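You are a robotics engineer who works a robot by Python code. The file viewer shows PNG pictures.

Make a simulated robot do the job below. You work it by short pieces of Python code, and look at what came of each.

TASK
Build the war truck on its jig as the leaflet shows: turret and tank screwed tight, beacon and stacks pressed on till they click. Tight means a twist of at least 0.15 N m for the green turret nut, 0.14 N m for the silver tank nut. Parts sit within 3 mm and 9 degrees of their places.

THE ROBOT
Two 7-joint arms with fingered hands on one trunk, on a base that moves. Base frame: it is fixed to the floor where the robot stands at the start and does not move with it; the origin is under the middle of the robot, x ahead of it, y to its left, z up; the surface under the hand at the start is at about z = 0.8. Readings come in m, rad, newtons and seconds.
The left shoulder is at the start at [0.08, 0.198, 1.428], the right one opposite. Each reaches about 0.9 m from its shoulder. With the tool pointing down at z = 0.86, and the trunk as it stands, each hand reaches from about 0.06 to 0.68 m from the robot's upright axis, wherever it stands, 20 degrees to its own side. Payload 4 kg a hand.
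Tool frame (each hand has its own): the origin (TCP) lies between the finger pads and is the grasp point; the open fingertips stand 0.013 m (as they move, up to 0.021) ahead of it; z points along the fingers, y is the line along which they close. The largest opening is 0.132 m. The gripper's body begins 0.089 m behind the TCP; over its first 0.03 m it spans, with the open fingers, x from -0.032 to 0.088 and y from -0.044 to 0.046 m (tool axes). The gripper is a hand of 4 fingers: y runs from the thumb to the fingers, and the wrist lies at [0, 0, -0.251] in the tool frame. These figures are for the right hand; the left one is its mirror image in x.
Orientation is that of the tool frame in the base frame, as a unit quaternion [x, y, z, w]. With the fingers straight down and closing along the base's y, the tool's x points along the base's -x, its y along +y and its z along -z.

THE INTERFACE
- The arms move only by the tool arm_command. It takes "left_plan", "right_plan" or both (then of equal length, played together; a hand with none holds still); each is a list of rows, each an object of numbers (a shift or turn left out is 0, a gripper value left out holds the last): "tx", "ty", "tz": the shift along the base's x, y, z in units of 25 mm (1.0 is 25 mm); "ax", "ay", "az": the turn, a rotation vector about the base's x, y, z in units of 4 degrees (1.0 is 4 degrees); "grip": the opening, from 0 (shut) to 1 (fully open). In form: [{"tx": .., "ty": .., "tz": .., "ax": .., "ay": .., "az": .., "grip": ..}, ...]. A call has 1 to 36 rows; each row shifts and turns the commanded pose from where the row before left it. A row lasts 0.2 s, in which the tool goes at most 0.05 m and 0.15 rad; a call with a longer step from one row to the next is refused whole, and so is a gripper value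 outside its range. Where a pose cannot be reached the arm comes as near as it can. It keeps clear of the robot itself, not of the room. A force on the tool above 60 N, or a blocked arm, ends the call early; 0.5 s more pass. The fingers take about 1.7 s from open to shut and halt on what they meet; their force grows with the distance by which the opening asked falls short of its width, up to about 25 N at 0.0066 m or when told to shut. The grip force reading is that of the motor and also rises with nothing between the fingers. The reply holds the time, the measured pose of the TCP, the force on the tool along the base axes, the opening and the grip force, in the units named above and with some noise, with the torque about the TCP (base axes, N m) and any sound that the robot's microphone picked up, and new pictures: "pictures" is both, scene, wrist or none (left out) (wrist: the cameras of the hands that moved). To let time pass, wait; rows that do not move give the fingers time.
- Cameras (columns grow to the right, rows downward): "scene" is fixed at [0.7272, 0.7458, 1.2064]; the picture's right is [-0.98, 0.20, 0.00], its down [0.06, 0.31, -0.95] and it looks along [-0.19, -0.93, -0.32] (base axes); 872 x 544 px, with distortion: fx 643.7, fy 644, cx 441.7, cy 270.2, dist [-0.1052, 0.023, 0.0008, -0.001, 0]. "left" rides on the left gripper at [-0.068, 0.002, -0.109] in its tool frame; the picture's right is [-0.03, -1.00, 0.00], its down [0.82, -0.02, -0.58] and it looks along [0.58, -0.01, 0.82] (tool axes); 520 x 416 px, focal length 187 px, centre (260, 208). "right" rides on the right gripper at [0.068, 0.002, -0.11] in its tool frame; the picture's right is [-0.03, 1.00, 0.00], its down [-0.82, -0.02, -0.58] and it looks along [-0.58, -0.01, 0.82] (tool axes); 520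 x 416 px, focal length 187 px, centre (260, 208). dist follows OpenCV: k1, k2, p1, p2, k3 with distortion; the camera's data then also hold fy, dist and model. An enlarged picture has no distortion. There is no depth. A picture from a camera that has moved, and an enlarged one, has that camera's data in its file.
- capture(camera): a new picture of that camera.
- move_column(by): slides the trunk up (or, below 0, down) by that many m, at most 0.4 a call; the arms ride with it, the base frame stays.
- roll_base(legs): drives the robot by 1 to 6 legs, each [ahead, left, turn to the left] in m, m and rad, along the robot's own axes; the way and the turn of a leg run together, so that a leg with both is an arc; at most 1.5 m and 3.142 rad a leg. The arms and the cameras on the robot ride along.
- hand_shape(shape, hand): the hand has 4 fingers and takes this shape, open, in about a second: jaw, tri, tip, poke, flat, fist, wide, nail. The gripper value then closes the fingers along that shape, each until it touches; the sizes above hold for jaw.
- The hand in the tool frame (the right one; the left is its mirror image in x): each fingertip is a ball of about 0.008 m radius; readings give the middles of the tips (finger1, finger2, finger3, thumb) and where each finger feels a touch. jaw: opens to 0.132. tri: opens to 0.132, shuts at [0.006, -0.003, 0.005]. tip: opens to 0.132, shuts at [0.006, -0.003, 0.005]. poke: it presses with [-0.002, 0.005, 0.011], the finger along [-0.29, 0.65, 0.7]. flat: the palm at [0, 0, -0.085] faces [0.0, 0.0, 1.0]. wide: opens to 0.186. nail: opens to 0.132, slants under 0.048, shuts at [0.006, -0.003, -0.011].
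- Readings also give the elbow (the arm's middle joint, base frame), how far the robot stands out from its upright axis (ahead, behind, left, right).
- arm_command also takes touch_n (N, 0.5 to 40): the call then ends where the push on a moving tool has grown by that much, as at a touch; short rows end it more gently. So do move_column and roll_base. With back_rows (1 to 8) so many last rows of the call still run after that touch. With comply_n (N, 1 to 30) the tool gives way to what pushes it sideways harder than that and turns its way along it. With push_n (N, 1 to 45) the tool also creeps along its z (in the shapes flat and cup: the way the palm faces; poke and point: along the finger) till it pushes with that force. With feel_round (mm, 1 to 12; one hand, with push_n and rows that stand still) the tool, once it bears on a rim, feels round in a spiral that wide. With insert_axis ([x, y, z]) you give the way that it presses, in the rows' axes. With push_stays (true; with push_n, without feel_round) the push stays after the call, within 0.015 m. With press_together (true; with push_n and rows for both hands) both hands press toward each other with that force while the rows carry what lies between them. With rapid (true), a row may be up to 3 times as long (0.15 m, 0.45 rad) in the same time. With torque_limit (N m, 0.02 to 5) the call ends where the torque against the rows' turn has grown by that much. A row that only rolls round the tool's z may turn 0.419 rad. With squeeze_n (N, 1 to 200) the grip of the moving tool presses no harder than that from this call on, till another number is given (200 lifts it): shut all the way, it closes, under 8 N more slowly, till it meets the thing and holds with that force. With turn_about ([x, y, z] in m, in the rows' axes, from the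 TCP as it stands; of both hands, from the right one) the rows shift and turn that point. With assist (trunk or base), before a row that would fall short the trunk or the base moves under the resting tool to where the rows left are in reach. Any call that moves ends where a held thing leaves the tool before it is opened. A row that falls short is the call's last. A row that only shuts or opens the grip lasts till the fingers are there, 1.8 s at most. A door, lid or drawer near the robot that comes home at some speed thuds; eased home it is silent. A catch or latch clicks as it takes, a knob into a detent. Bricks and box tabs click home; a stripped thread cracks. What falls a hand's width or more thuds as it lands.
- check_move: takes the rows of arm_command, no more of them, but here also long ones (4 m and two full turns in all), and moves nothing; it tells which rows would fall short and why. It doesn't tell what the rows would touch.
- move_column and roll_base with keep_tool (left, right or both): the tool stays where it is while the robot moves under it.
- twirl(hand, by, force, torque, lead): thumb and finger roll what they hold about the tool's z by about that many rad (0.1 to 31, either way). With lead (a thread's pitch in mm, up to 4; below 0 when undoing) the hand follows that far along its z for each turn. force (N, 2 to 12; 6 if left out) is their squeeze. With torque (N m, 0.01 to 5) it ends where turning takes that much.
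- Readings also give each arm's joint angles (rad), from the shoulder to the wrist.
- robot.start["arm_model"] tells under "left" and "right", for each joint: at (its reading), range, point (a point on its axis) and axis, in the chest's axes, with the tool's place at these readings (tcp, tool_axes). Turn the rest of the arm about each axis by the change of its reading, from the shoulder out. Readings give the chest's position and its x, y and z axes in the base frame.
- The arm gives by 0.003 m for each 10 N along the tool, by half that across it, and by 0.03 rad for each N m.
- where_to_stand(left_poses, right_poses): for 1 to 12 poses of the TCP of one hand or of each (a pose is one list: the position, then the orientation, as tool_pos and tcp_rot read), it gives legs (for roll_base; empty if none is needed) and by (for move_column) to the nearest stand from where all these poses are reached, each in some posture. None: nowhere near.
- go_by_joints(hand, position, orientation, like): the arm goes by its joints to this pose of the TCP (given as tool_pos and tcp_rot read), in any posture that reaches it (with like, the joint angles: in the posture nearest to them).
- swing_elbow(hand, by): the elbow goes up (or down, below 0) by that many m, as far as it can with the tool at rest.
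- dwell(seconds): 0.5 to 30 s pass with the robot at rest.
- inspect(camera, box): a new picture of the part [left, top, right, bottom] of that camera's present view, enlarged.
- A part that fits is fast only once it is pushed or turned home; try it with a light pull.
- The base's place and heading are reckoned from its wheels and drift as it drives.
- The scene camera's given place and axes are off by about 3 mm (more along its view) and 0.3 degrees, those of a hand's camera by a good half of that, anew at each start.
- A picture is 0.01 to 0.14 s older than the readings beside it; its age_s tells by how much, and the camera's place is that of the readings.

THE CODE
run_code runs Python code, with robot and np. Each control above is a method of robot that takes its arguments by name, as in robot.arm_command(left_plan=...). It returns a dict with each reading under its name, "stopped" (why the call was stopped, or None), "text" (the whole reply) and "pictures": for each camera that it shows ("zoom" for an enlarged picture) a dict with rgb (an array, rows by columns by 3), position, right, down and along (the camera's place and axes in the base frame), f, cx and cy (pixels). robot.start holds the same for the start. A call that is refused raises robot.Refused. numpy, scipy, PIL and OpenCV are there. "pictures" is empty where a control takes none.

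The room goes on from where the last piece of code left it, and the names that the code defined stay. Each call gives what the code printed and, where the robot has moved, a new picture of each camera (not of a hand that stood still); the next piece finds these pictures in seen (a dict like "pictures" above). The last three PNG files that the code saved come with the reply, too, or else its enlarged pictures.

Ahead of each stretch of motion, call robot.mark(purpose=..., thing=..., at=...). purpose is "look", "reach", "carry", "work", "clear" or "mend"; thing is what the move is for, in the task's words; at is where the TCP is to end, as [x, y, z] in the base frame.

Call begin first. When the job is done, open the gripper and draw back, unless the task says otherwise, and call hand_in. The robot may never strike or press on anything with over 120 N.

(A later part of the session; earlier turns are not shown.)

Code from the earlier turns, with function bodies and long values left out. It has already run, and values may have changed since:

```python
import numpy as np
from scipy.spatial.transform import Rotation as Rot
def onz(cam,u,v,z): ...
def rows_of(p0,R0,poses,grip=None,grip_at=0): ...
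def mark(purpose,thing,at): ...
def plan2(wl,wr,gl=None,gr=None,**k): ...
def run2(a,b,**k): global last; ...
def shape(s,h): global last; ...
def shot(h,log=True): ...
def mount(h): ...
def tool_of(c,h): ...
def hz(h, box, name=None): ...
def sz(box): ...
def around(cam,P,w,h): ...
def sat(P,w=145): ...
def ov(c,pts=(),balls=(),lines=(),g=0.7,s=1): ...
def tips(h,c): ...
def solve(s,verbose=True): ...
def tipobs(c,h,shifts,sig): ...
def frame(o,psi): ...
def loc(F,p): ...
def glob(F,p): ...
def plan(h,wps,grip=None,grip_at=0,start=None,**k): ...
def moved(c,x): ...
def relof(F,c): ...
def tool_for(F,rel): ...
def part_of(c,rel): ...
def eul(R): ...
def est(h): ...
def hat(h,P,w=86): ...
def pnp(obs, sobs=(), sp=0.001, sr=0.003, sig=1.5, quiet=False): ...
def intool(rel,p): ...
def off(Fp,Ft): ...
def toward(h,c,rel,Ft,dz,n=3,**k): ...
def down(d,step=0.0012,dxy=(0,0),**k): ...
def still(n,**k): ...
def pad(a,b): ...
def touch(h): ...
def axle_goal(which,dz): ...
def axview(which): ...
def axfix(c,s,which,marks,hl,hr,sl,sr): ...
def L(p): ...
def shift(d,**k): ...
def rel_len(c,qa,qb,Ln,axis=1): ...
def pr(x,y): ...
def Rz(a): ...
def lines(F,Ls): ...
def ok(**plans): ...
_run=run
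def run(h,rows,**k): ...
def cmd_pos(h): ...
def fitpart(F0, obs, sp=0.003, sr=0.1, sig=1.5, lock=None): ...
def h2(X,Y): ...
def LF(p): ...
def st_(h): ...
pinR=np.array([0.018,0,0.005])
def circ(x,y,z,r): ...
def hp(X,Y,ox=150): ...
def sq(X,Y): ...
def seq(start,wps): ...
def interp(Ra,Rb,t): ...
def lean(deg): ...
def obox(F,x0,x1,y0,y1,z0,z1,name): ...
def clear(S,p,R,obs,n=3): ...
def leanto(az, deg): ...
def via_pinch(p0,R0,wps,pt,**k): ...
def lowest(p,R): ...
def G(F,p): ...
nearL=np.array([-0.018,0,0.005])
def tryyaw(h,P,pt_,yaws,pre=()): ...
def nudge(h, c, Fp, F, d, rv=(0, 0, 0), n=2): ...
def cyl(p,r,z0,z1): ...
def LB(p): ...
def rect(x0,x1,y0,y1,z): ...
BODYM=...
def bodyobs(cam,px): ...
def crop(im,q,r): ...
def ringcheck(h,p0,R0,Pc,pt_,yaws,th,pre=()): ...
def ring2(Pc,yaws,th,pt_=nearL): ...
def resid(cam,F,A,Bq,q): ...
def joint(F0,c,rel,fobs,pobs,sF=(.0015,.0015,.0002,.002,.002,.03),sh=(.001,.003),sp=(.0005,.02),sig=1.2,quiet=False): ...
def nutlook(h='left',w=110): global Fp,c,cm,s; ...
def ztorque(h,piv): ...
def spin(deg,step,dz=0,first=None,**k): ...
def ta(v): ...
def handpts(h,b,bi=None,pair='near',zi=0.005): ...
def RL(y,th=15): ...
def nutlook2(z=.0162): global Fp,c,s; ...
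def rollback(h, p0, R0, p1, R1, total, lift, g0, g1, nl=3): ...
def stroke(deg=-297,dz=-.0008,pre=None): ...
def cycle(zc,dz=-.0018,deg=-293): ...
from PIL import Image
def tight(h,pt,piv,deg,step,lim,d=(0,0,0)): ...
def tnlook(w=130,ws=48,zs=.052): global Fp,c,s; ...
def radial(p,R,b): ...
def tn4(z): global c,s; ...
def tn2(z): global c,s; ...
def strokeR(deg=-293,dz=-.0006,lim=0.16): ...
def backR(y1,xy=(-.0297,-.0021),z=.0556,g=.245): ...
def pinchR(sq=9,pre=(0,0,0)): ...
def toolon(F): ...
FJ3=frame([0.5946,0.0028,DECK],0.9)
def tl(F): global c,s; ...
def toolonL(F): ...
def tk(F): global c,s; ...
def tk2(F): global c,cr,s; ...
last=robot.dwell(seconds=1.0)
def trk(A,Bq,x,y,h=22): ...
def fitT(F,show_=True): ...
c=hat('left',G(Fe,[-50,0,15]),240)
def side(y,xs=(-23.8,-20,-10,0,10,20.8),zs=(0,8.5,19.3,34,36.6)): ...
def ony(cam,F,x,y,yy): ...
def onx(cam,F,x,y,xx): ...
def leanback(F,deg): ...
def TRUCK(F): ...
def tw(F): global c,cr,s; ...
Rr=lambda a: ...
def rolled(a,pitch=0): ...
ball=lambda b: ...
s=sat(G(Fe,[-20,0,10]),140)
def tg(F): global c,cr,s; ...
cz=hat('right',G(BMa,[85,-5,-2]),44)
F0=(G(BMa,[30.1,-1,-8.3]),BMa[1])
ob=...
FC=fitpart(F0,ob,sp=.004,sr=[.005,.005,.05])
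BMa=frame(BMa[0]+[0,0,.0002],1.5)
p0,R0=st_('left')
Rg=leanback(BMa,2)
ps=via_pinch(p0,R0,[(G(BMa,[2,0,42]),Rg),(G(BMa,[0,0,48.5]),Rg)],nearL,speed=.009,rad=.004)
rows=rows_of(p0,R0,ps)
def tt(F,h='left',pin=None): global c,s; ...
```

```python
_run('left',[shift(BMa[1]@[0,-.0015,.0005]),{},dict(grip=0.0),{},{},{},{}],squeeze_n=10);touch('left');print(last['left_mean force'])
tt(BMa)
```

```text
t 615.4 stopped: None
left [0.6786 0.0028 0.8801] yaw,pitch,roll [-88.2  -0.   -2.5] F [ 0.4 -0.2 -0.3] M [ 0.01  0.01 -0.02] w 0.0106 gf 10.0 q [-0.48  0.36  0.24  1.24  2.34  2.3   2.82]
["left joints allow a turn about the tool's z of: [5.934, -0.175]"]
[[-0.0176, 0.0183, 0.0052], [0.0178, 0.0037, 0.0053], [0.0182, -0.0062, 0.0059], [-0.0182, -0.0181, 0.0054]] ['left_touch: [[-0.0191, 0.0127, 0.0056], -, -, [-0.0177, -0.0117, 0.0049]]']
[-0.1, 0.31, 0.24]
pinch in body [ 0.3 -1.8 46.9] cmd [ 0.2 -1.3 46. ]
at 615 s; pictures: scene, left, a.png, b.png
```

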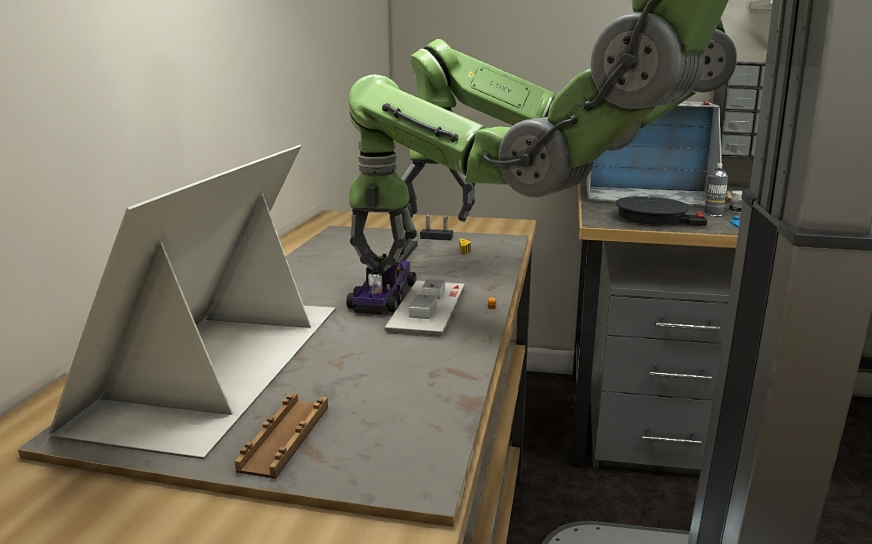

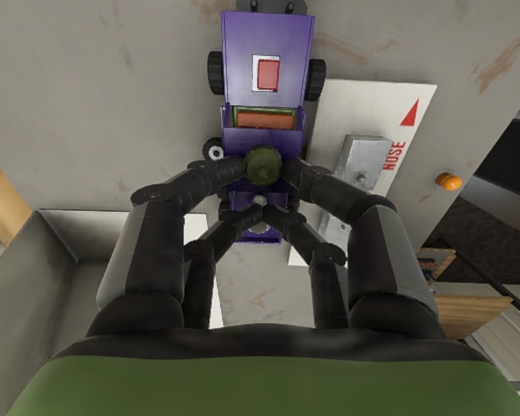

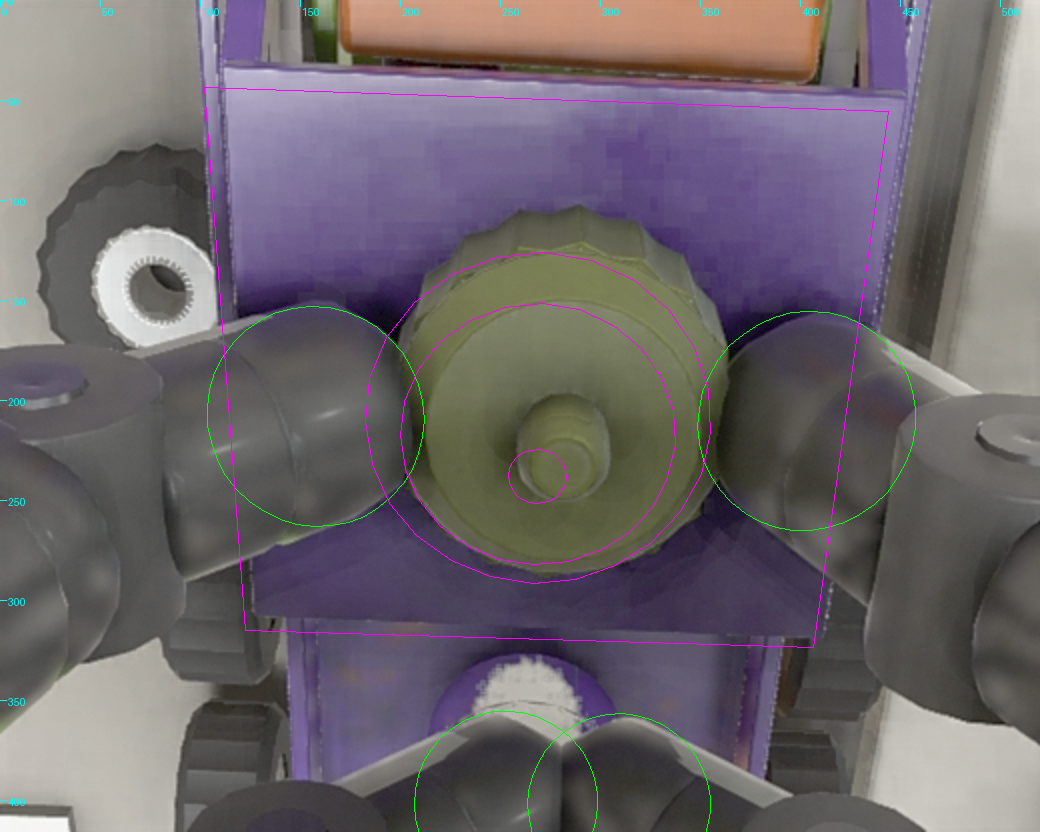

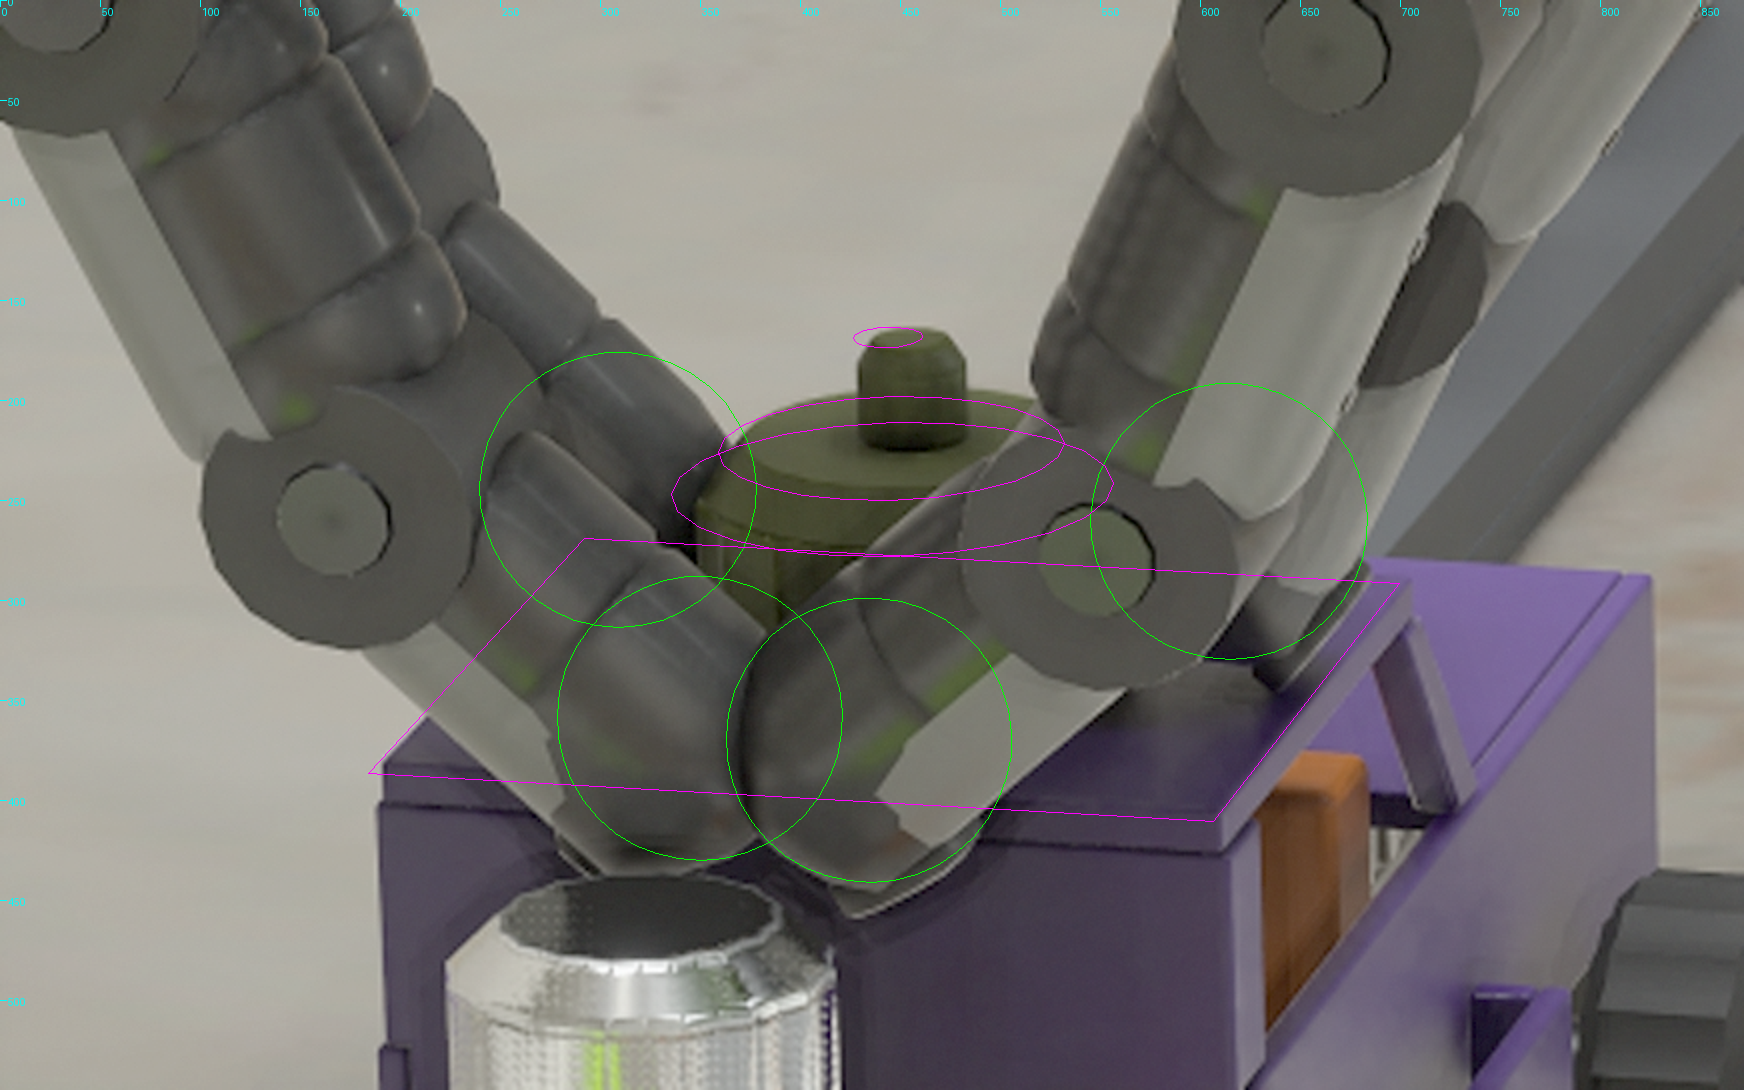

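```python
mark('mend','war truck',G(FJ3,[-48,0,60]))
rows=[{},{}]+[shift([0,0,d]) for d in(.0007,.0013,.002,.002,.002,.001)]+still(3)
run('left',rows,squeeze_n=13);touch('left');print(last['left_mean force'])
Fe=(BMa[0]+[-.0008,0,.008],BMa[1]);tt(Fe)
s2=sat(G(Fe,[-10,0,10]),140);ov(s2,s=2,g=.65,lines=lines(Fe,BODYM[:3])).save('c.png')
```

```text
t 617.8 stopped: None
left [0.6801 0.0045 0.8861] yaw,pitch,roll [-88.2  -0.1  -2.2] F [ 0.5 -0.7 -3.8] M [0.07 0.01 0.03] w 0.0121 gf 13.1 q [-0.48  0.36  0.25  1.25  2.32  2.33  2.79]
["left joints allow a turn about the tool's z of: [5.934, -0.175]"]
[[-0.0175, 0.0173, 0.0043], [0.0181, 0.0026, 0.0055], [0.018, -0.0053, 0.005], [-0.0196, -0.0175, 0.0058]] ['left_touch: [[-0.0189, 0.0125, 0.0056], -, -, [-0.0183, -0.0135, 0.0051]]']
[-0.33, 0.01, -3.74]
pinch in body [-0.6  0.1 45.2] cmd [-0.  -0.6 47.1]
at 618 s; pictures: scene, left, a.png, b.png, c.png
```

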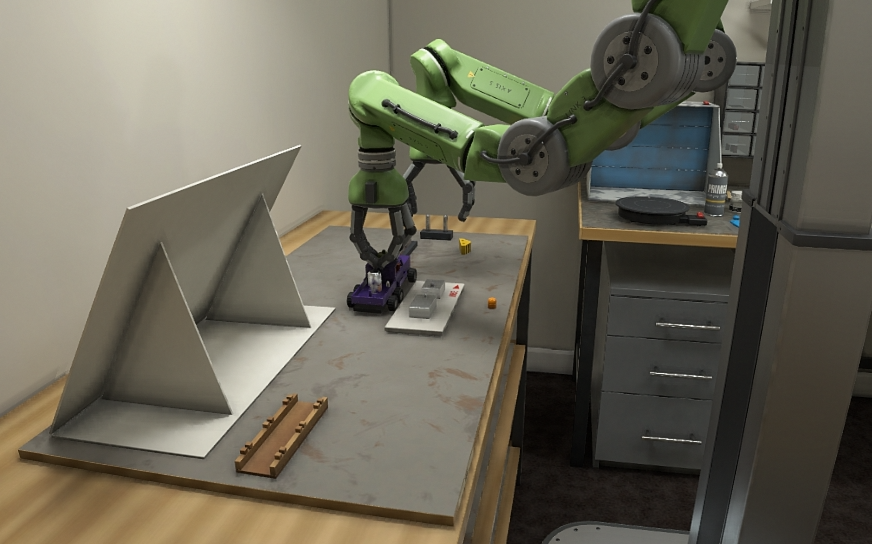

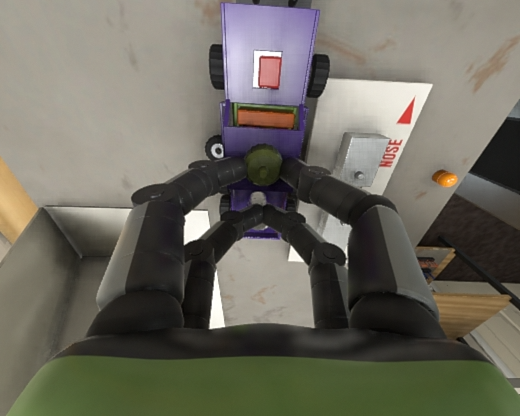

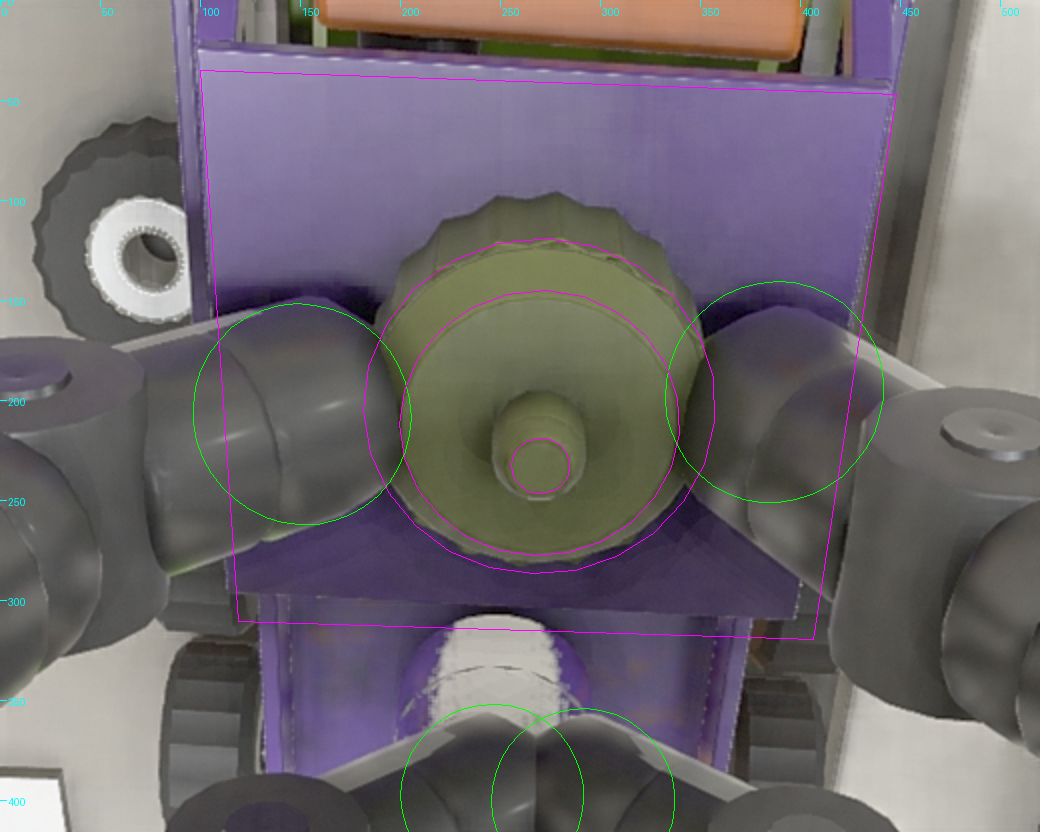

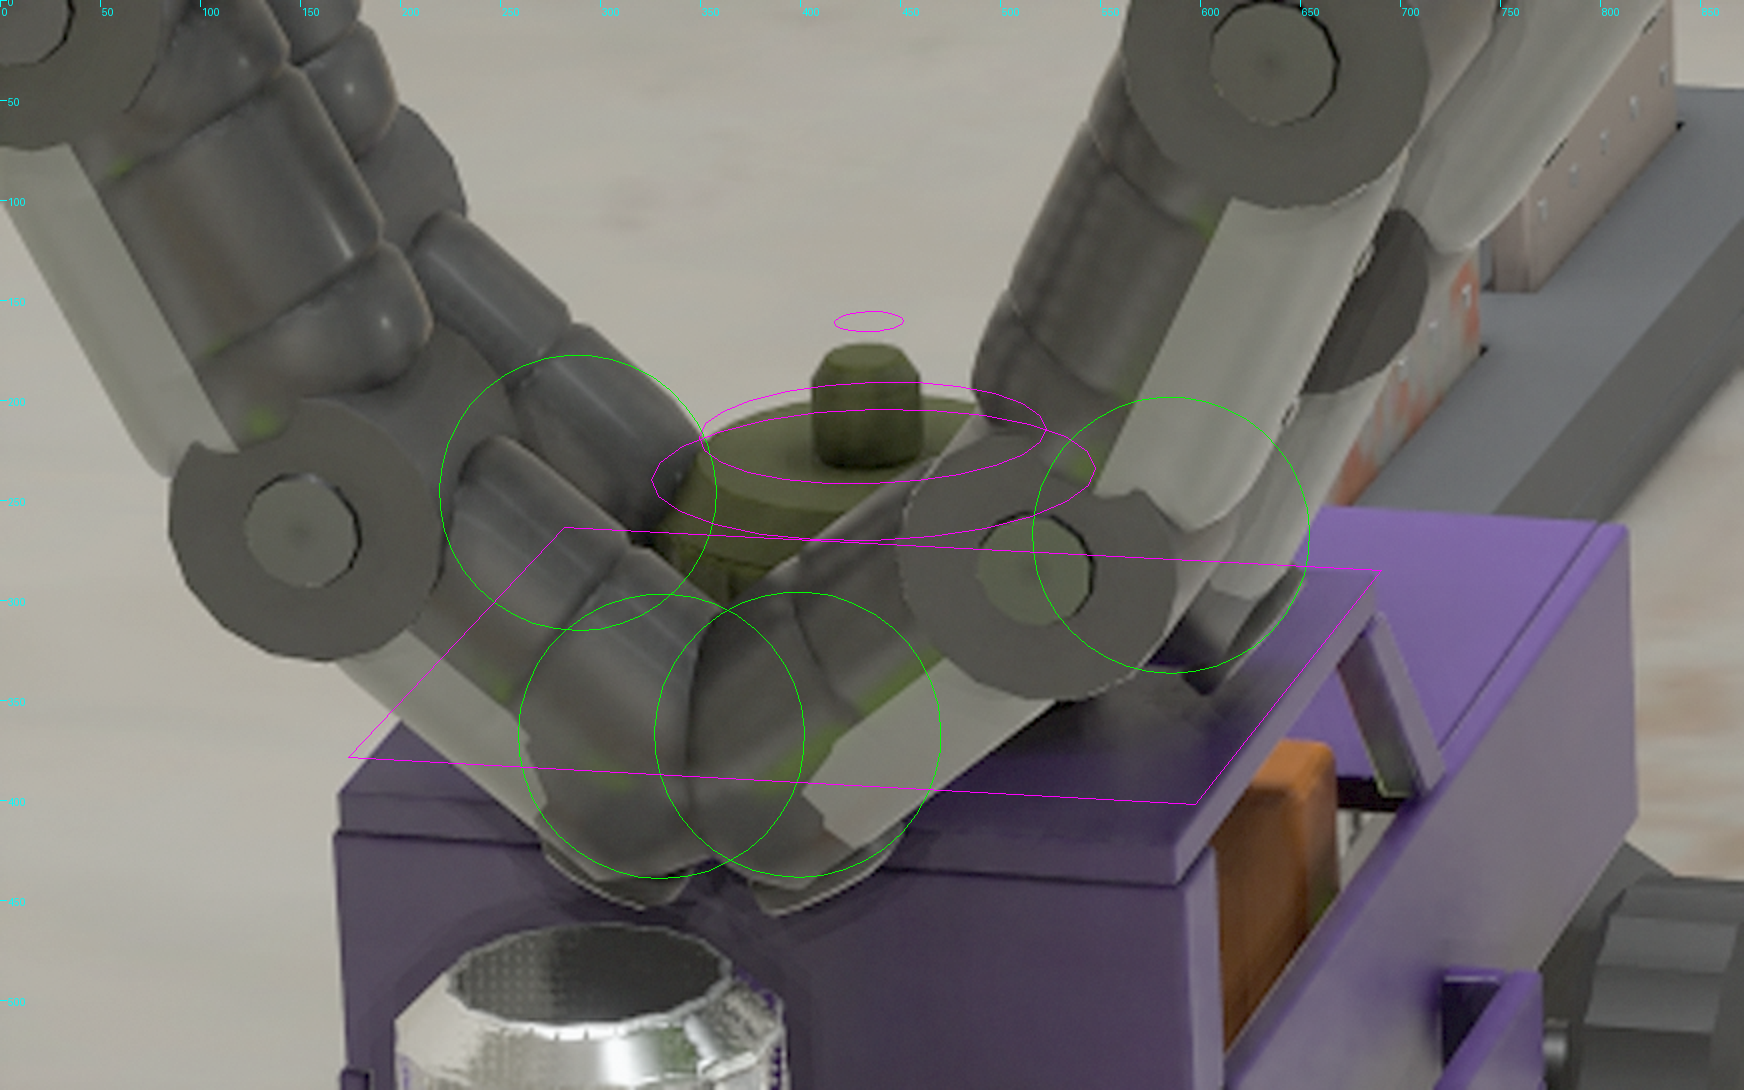

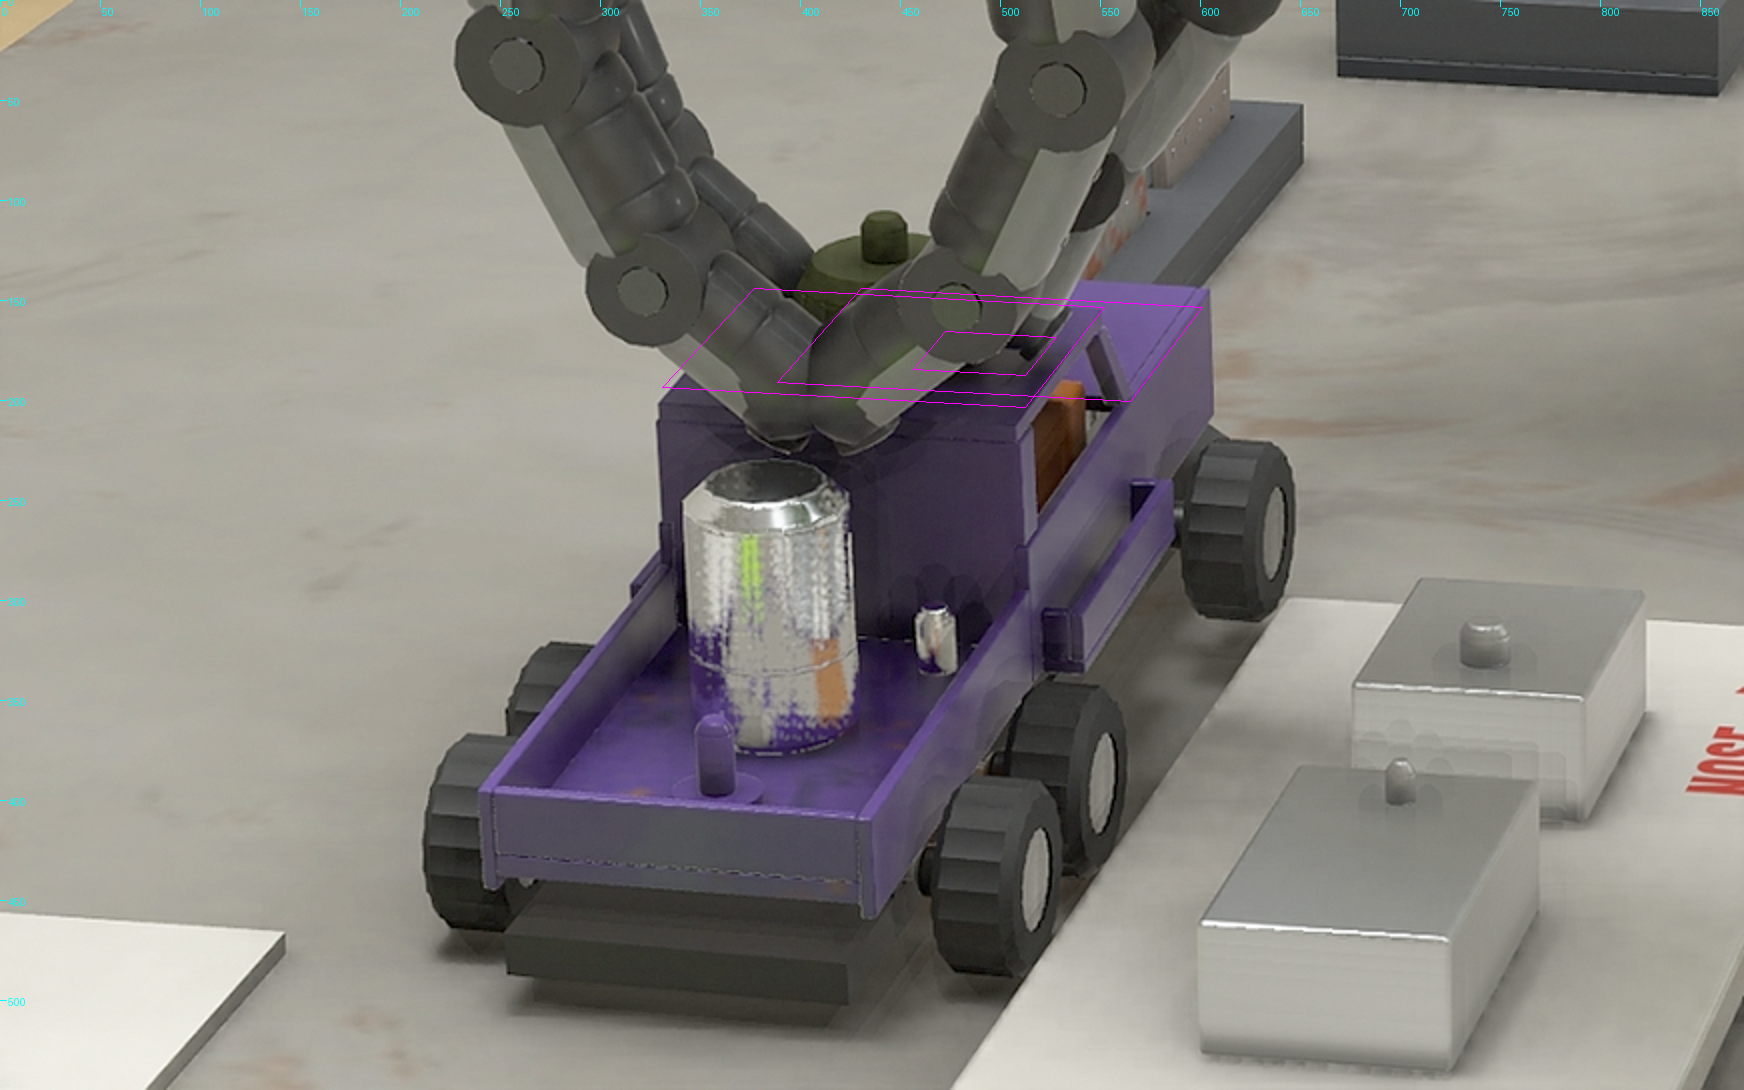

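```python
cr=hat('right',G(Fe,[10,0,15]),130);ov(cr,s=2,g=.6,lines=lines(Fe,BODYM[:3])).save('a.png')
cl=hat('left',G(Fe,[10,0,20]),340);ov(cl,s=2,g=.6,lines=lines(Fe,BODYM[:3])).save('b.png')
ob=[(c,(20.8,24.9,36.6),None,(99,25)),(c,(20.8,-24.9,36.6),None,(445,46)),(c,(-23.8,24.9,36.6),None,(115,295)),(c,(-23.8,-24.9,36.6),None,(397,310)),
(s,(-23.8,24.9,36.6),None,(169,396)),(s,(-23.8,-24.9,36.6),None,(588,425)),(s,(20.8,-24.9,36.6),None,(686,292)),(s,(76.6,-25.5,19.3),None,(814,263)),
(s2,(-100,25.5,13),None,(239.5,394)),(s2,(-100,-25.5,13),None,(438,410)),(s2,(-100,25.5,-.5),None,(241.5,444)),(s2,(-100,-25.5,-.5),None,(439,459))]
Fh=fitpart(Fe,ob,sp=.01,sr=.2);print(Fh[0],np.degrees(Rot.from_matrix(FJ3[1].T@Fh[1]).as_rotvec()))
print('pinch',(loc(Fh,c['tp']+c['tR']@nearL)*1000).round(1))
for nm,q in (('FR',(49.6,-38,-16.2)),('RR',(-71.4,-38,-16.2)),('RL',(-71.4,38,-16.2)),('tail',(-97,0,-13.1))): print(nm,G(Fh,q))
```

```text
fit res [-0.7  0.1  0.9 -1.5 -0.7  1.6  1.   0.1 -0.6  1.   0.9 -0.8  2.9 -3.3 -1.2  1.7 -0.2  1.8 -4.   0.3  1.1  0.5 -2.7  0.4]
[ 0.6815 -0.0173  0.8353] [ 0.0775 -2.9235 -0.5569]
pinch [-0.9 -0.6 46.8]
FR [ 0.6438 -0.0679  0.8216]
RR [0.6431 0.053  0.8155]
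RL [0.7191 0.0534 0.8156]
tail [0.6809 0.0789 0.8173]
at 618 s; pictures: a.png, b.png
```

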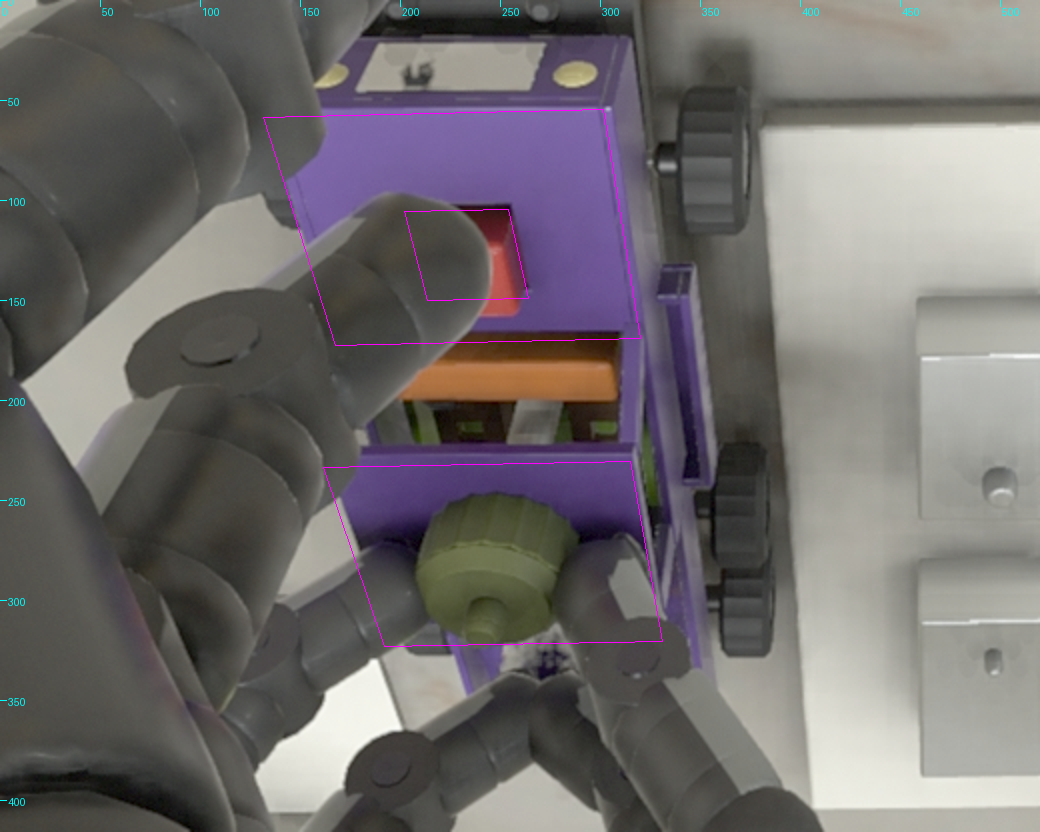

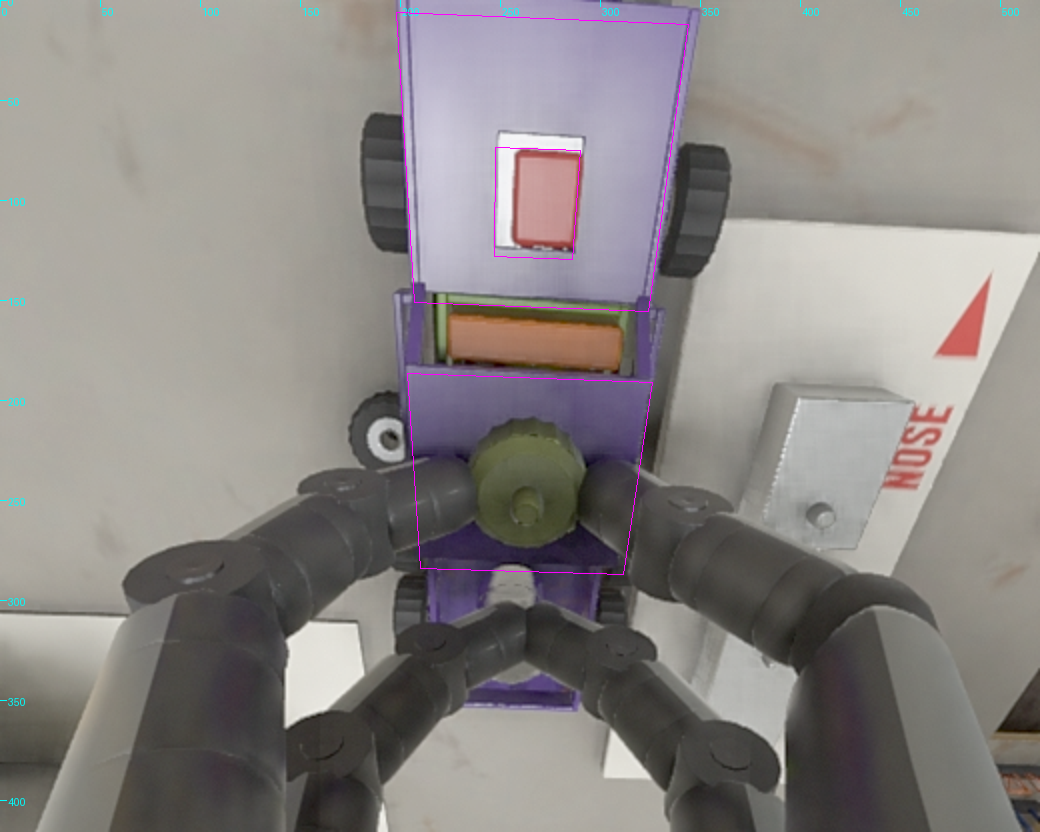

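```python
relT=relof(Fh,c)
P0=G(FJ3,[-26,0,-3])
sj=sat(P0,64);rj=hat('right',P0,60);lj=hat('left',P0,80)
pins=[G(FJ3,[0,0,0]),G(FJ3,[-52.2,0,0]),G(FJ3,[0,0,-4.8]),G(FJ3,[-52.2,0,-4.8])]
ov(sj,s=2,g=.7,pts=pins).save('a.png');ov(rj,s=2,g=.7,pts=pins).save('b.png');ov(lj,s=2,g=.7,pts=pins).save('c.png')
```

```text
at 618 s; pictures: a.png, b.png, c.png
```

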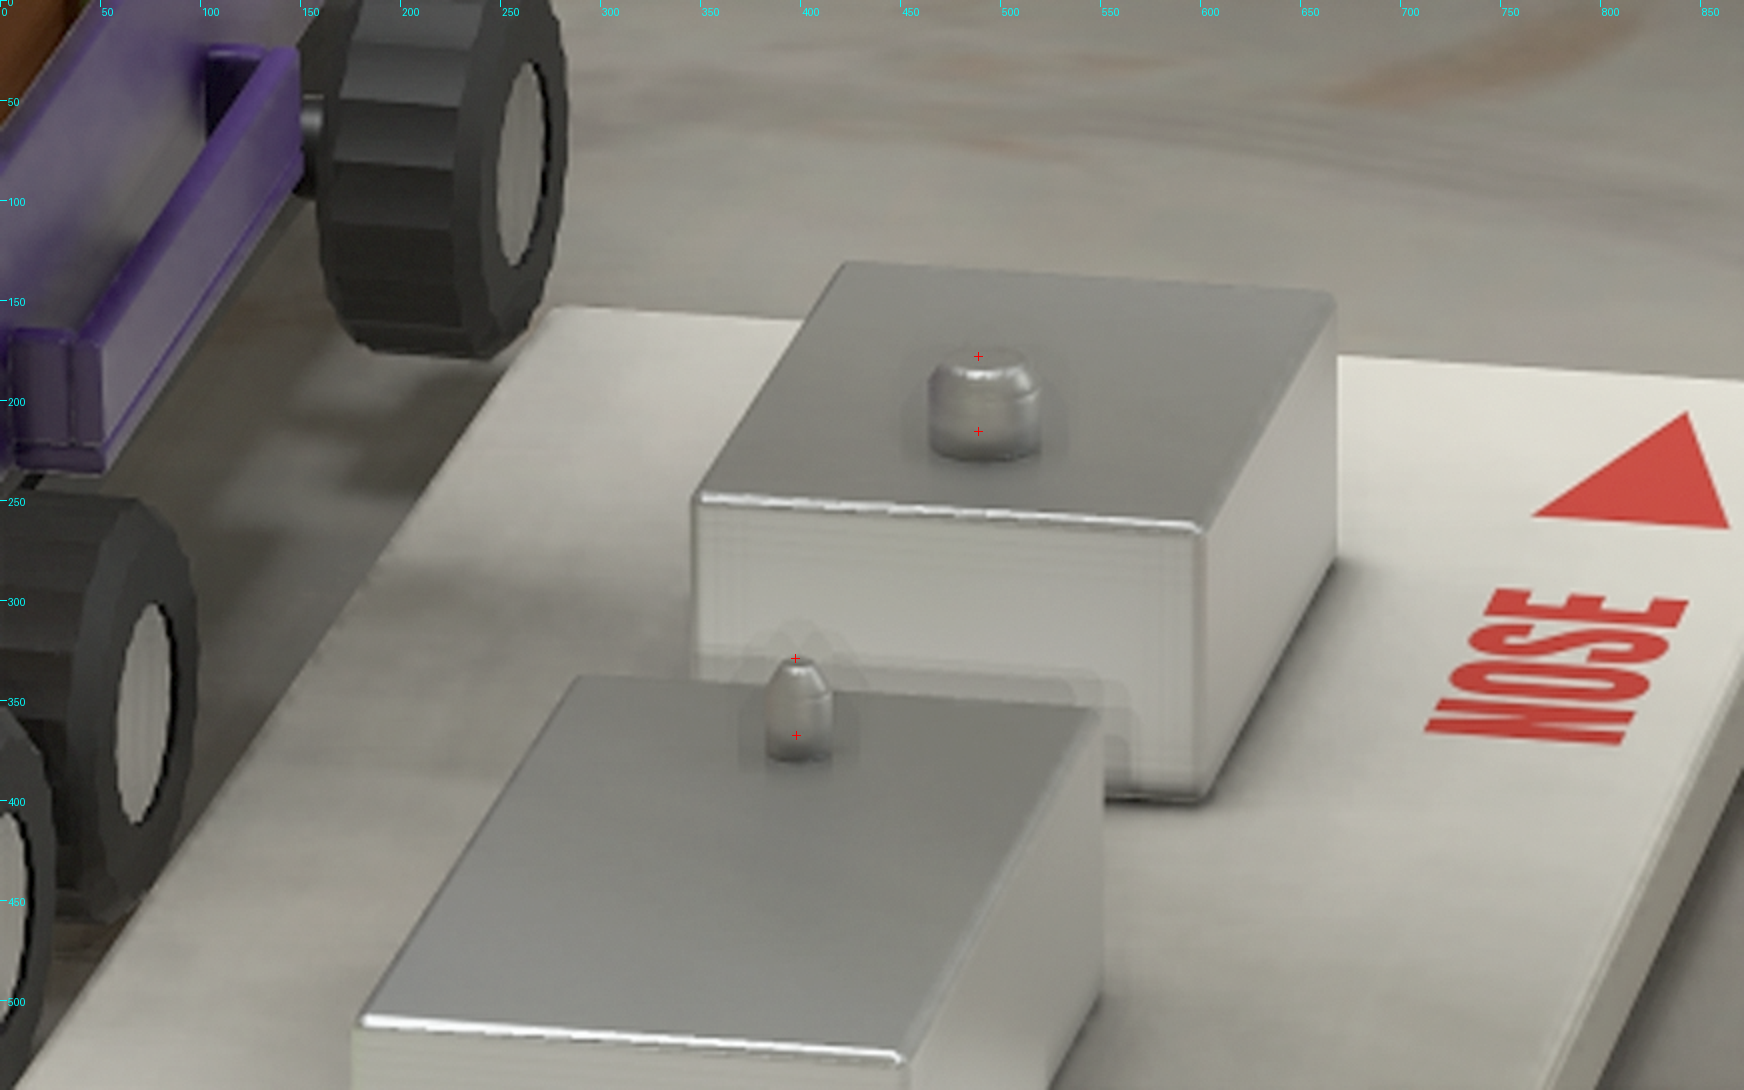

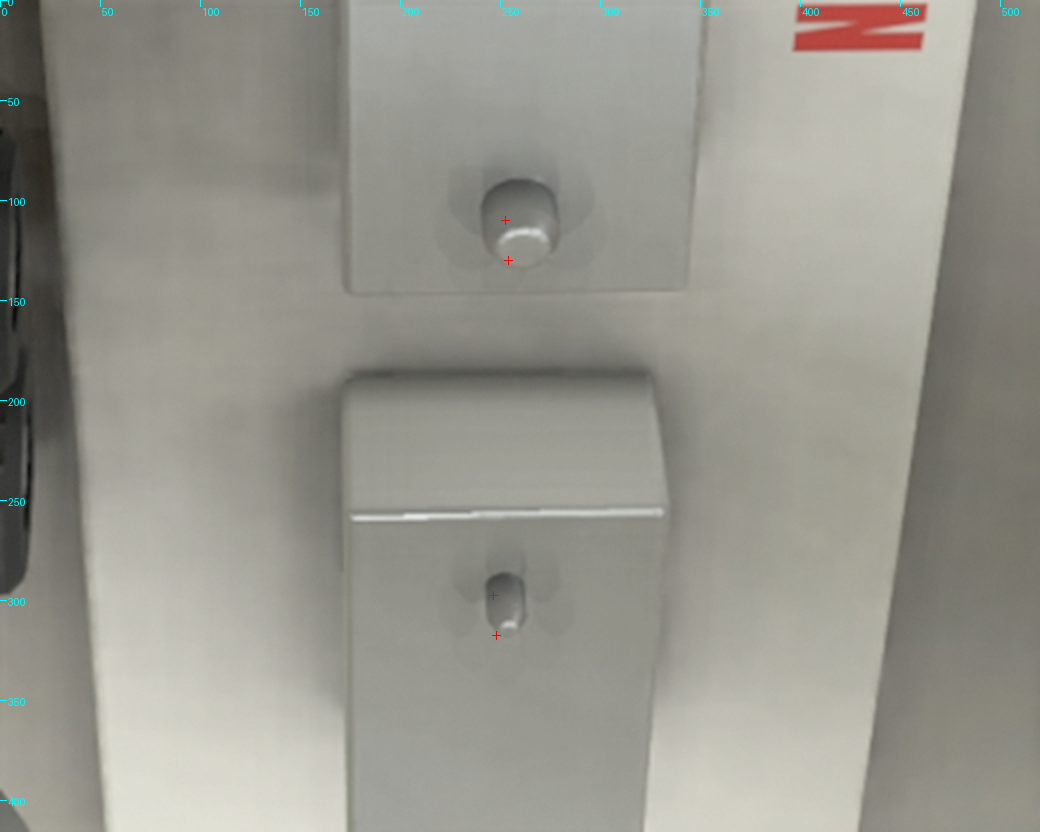

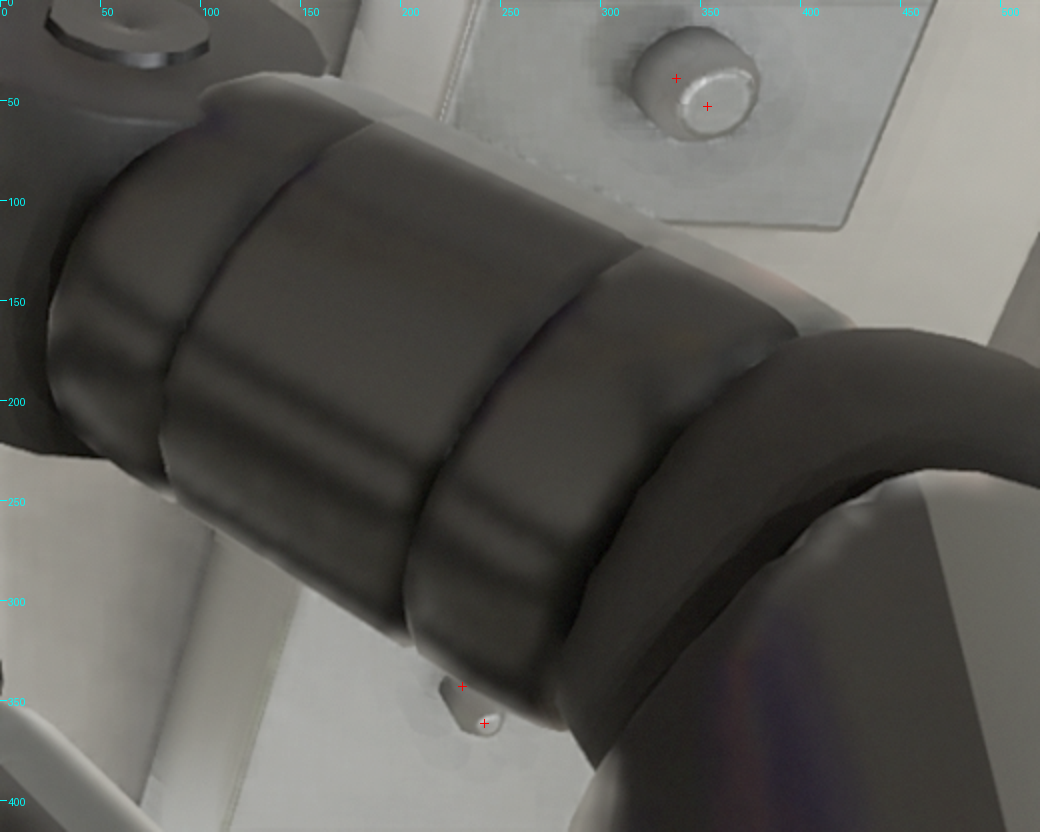

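```python
FJ4=frame(FJ3[0]+[-.0003,-.0002,0],0.9)
p0,R0=st_('left');R1=Rz(2.4)@R0;pp=p0+R0@nearL
org=lambda pin,R:pin+Rz(0)@R@R0.T@(Fh[0]-(c['tp']+c['tR']@nearL)+(c['tp']+c['tR']@nearL-pp))
tgt=G(FJ4,[-30.1,0,8.3+12]);pt=tgt-(org(pp,R1)-pp);print(pp,pt)
ps=via_pinch(p0,R0,[(pp+[0,0,.037],R0),(pt+[0,0,.007],R1),(pt,R1)],nearL,speed=.009,rad=[.016,.006])
rows=rows_of(p0,R0,ps);print(len(rows))
for p,R in ps: 
    F=part_of(dict(tp=p+(c['tp']-p0),tR=R),relT);print(F[0],G(F,[-71.4,-43,-16.2]))
Image.fromarray(np.zeros((8,8,3),np.uint8)).save('t.png')
```

```text
[ 0.68   -0.0146  0.8839] [0.5923 0.0353 0.9147]
18
[ 0.6815 -0.0173  0.8379] [0.6381 0.0529 0.818 ]
[ 0.6815 -0.0173  0.8441] [0.6381 0.0529 0.8242]
[ 0.6815 -0.0173  0.8527] [0.6381 0.0529 0.8328]
[ 0.6811 -0.0171  0.8612] [0.6376 0.0531 0.8413]
[ 0.6777 -0.0151  0.8687] [0.6341 0.0549 0.8488]
[ 0.671  -0.0113  0.8721] [0.6272 0.0587 0.8523]
[ 0.6636 -0.0071  0.8725] [0.6196 0.0628 0.8526]
[ 0.6561 -0.0028  0.8726] [0.6119 0.0669 0.8527]
[0.6487 0.0014 0.8726] [0.6042 0.071  0.8527]
[0.6412 0.0057 0.8727] [0.5965 0.075  0.8528]
[0.6338 0.0099 0.8728] [0.5888 0.0791 0.8529]
[0.6263 0.0142 0.8728] [0.5811 0.0832 0.8529]
[0.6189 0.0184 0.8729] [0.5734 0.0873 0.853 ]
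[0.6114 0.0226 0.8729] [0.5657 0.0914 0.8531]
[0.604  0.0269 0.873 ] [0.558  0.0955 0.8531]
[0.5965 0.0311 0.8731] [0.5503 0.0995 0.8532]
[0.5939 0.0327 0.8687] [0.5476 0.101  0.8488]
[0.5939 0.0327 0.8661] [0.5476 0.101  0.8462]
at 618 s; pictures: scene, t.png
```

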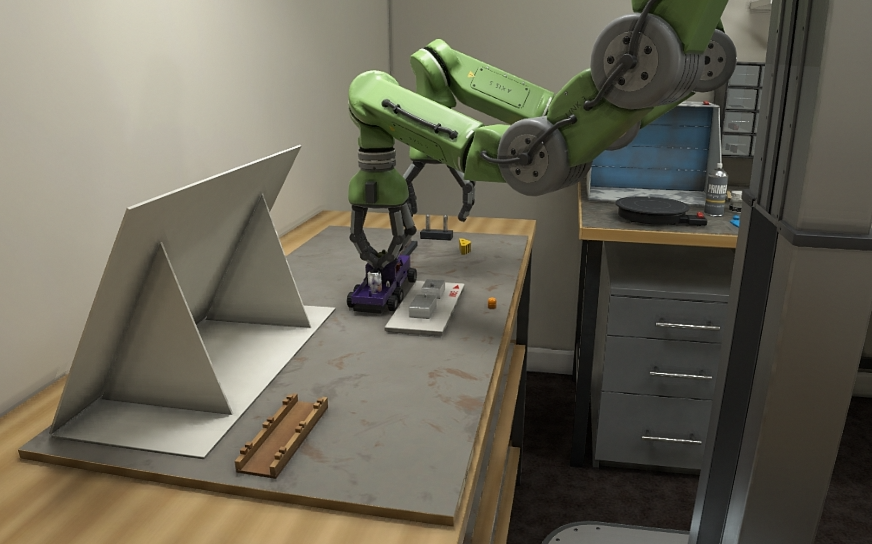

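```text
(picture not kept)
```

```python
mark('mend','war truck',ps[-1][0]-[0,0,.012])
run('left',rows+still(3));touch('left');print(last['left_mean force'])
def tj():
    global c,s,cr,Fe
    c=hat('left',G(FJ4,[-10,0,30]),330);Fe=part_of(c,relT);s=sat(G(FJ4,[-50,0,15]),130);cr=hat('right',G(FJ4,[10,0,10]),110)
    BL=rect(-7.5,38,-16.5,16.5,-4.8)+rect(-99,-45,-16.5,16.5,-4.8)
    for im,nm in((c,'a'),(s,'b'),(cr,'c')): ov(im,s=2,g=.6,lines=lines(Fe,BODYM[:2])).save(nm+'.png')
    print(Fe[0],np.degrees(Rot.from_matrix(FJ4[1].T@Fe[1]).as_rotvec()))
tj()
```

```text
t 622.1 stopped: None
left [0.5896 0.053  0.9194] yaw,pitch,roll [-86.4  -0.4  -1.9] F [-0.   0.5 -3.8] M [0.04 0.02 0.  ] w 0.0121 gf 12.7 q [-0.47 -0.08  0.58  1.55  1.98  2.74  2.5 ]
["left joints allow a turn about the tool's z of: [5.934, -0.524]"]
[[-0.0175, 0.0173, 0.0043], [0.0181, 0.0026, 0.0055], [0.018, -0.0053, 0.005], [-0.0196, -0.0175, 0.0058]] ['left_touch: [[-0.0194, 0.0136, 0.0051], -, -, [-0.0178, -0.0131, 0.0049]]']
[0.35, -0.5, -4.42]
[0.592  0.0319 0.8679] [ 0.4484 -2.6246  1.2869]
at 622 s; pictures: scene, left, a.png, b.png, c.png
```

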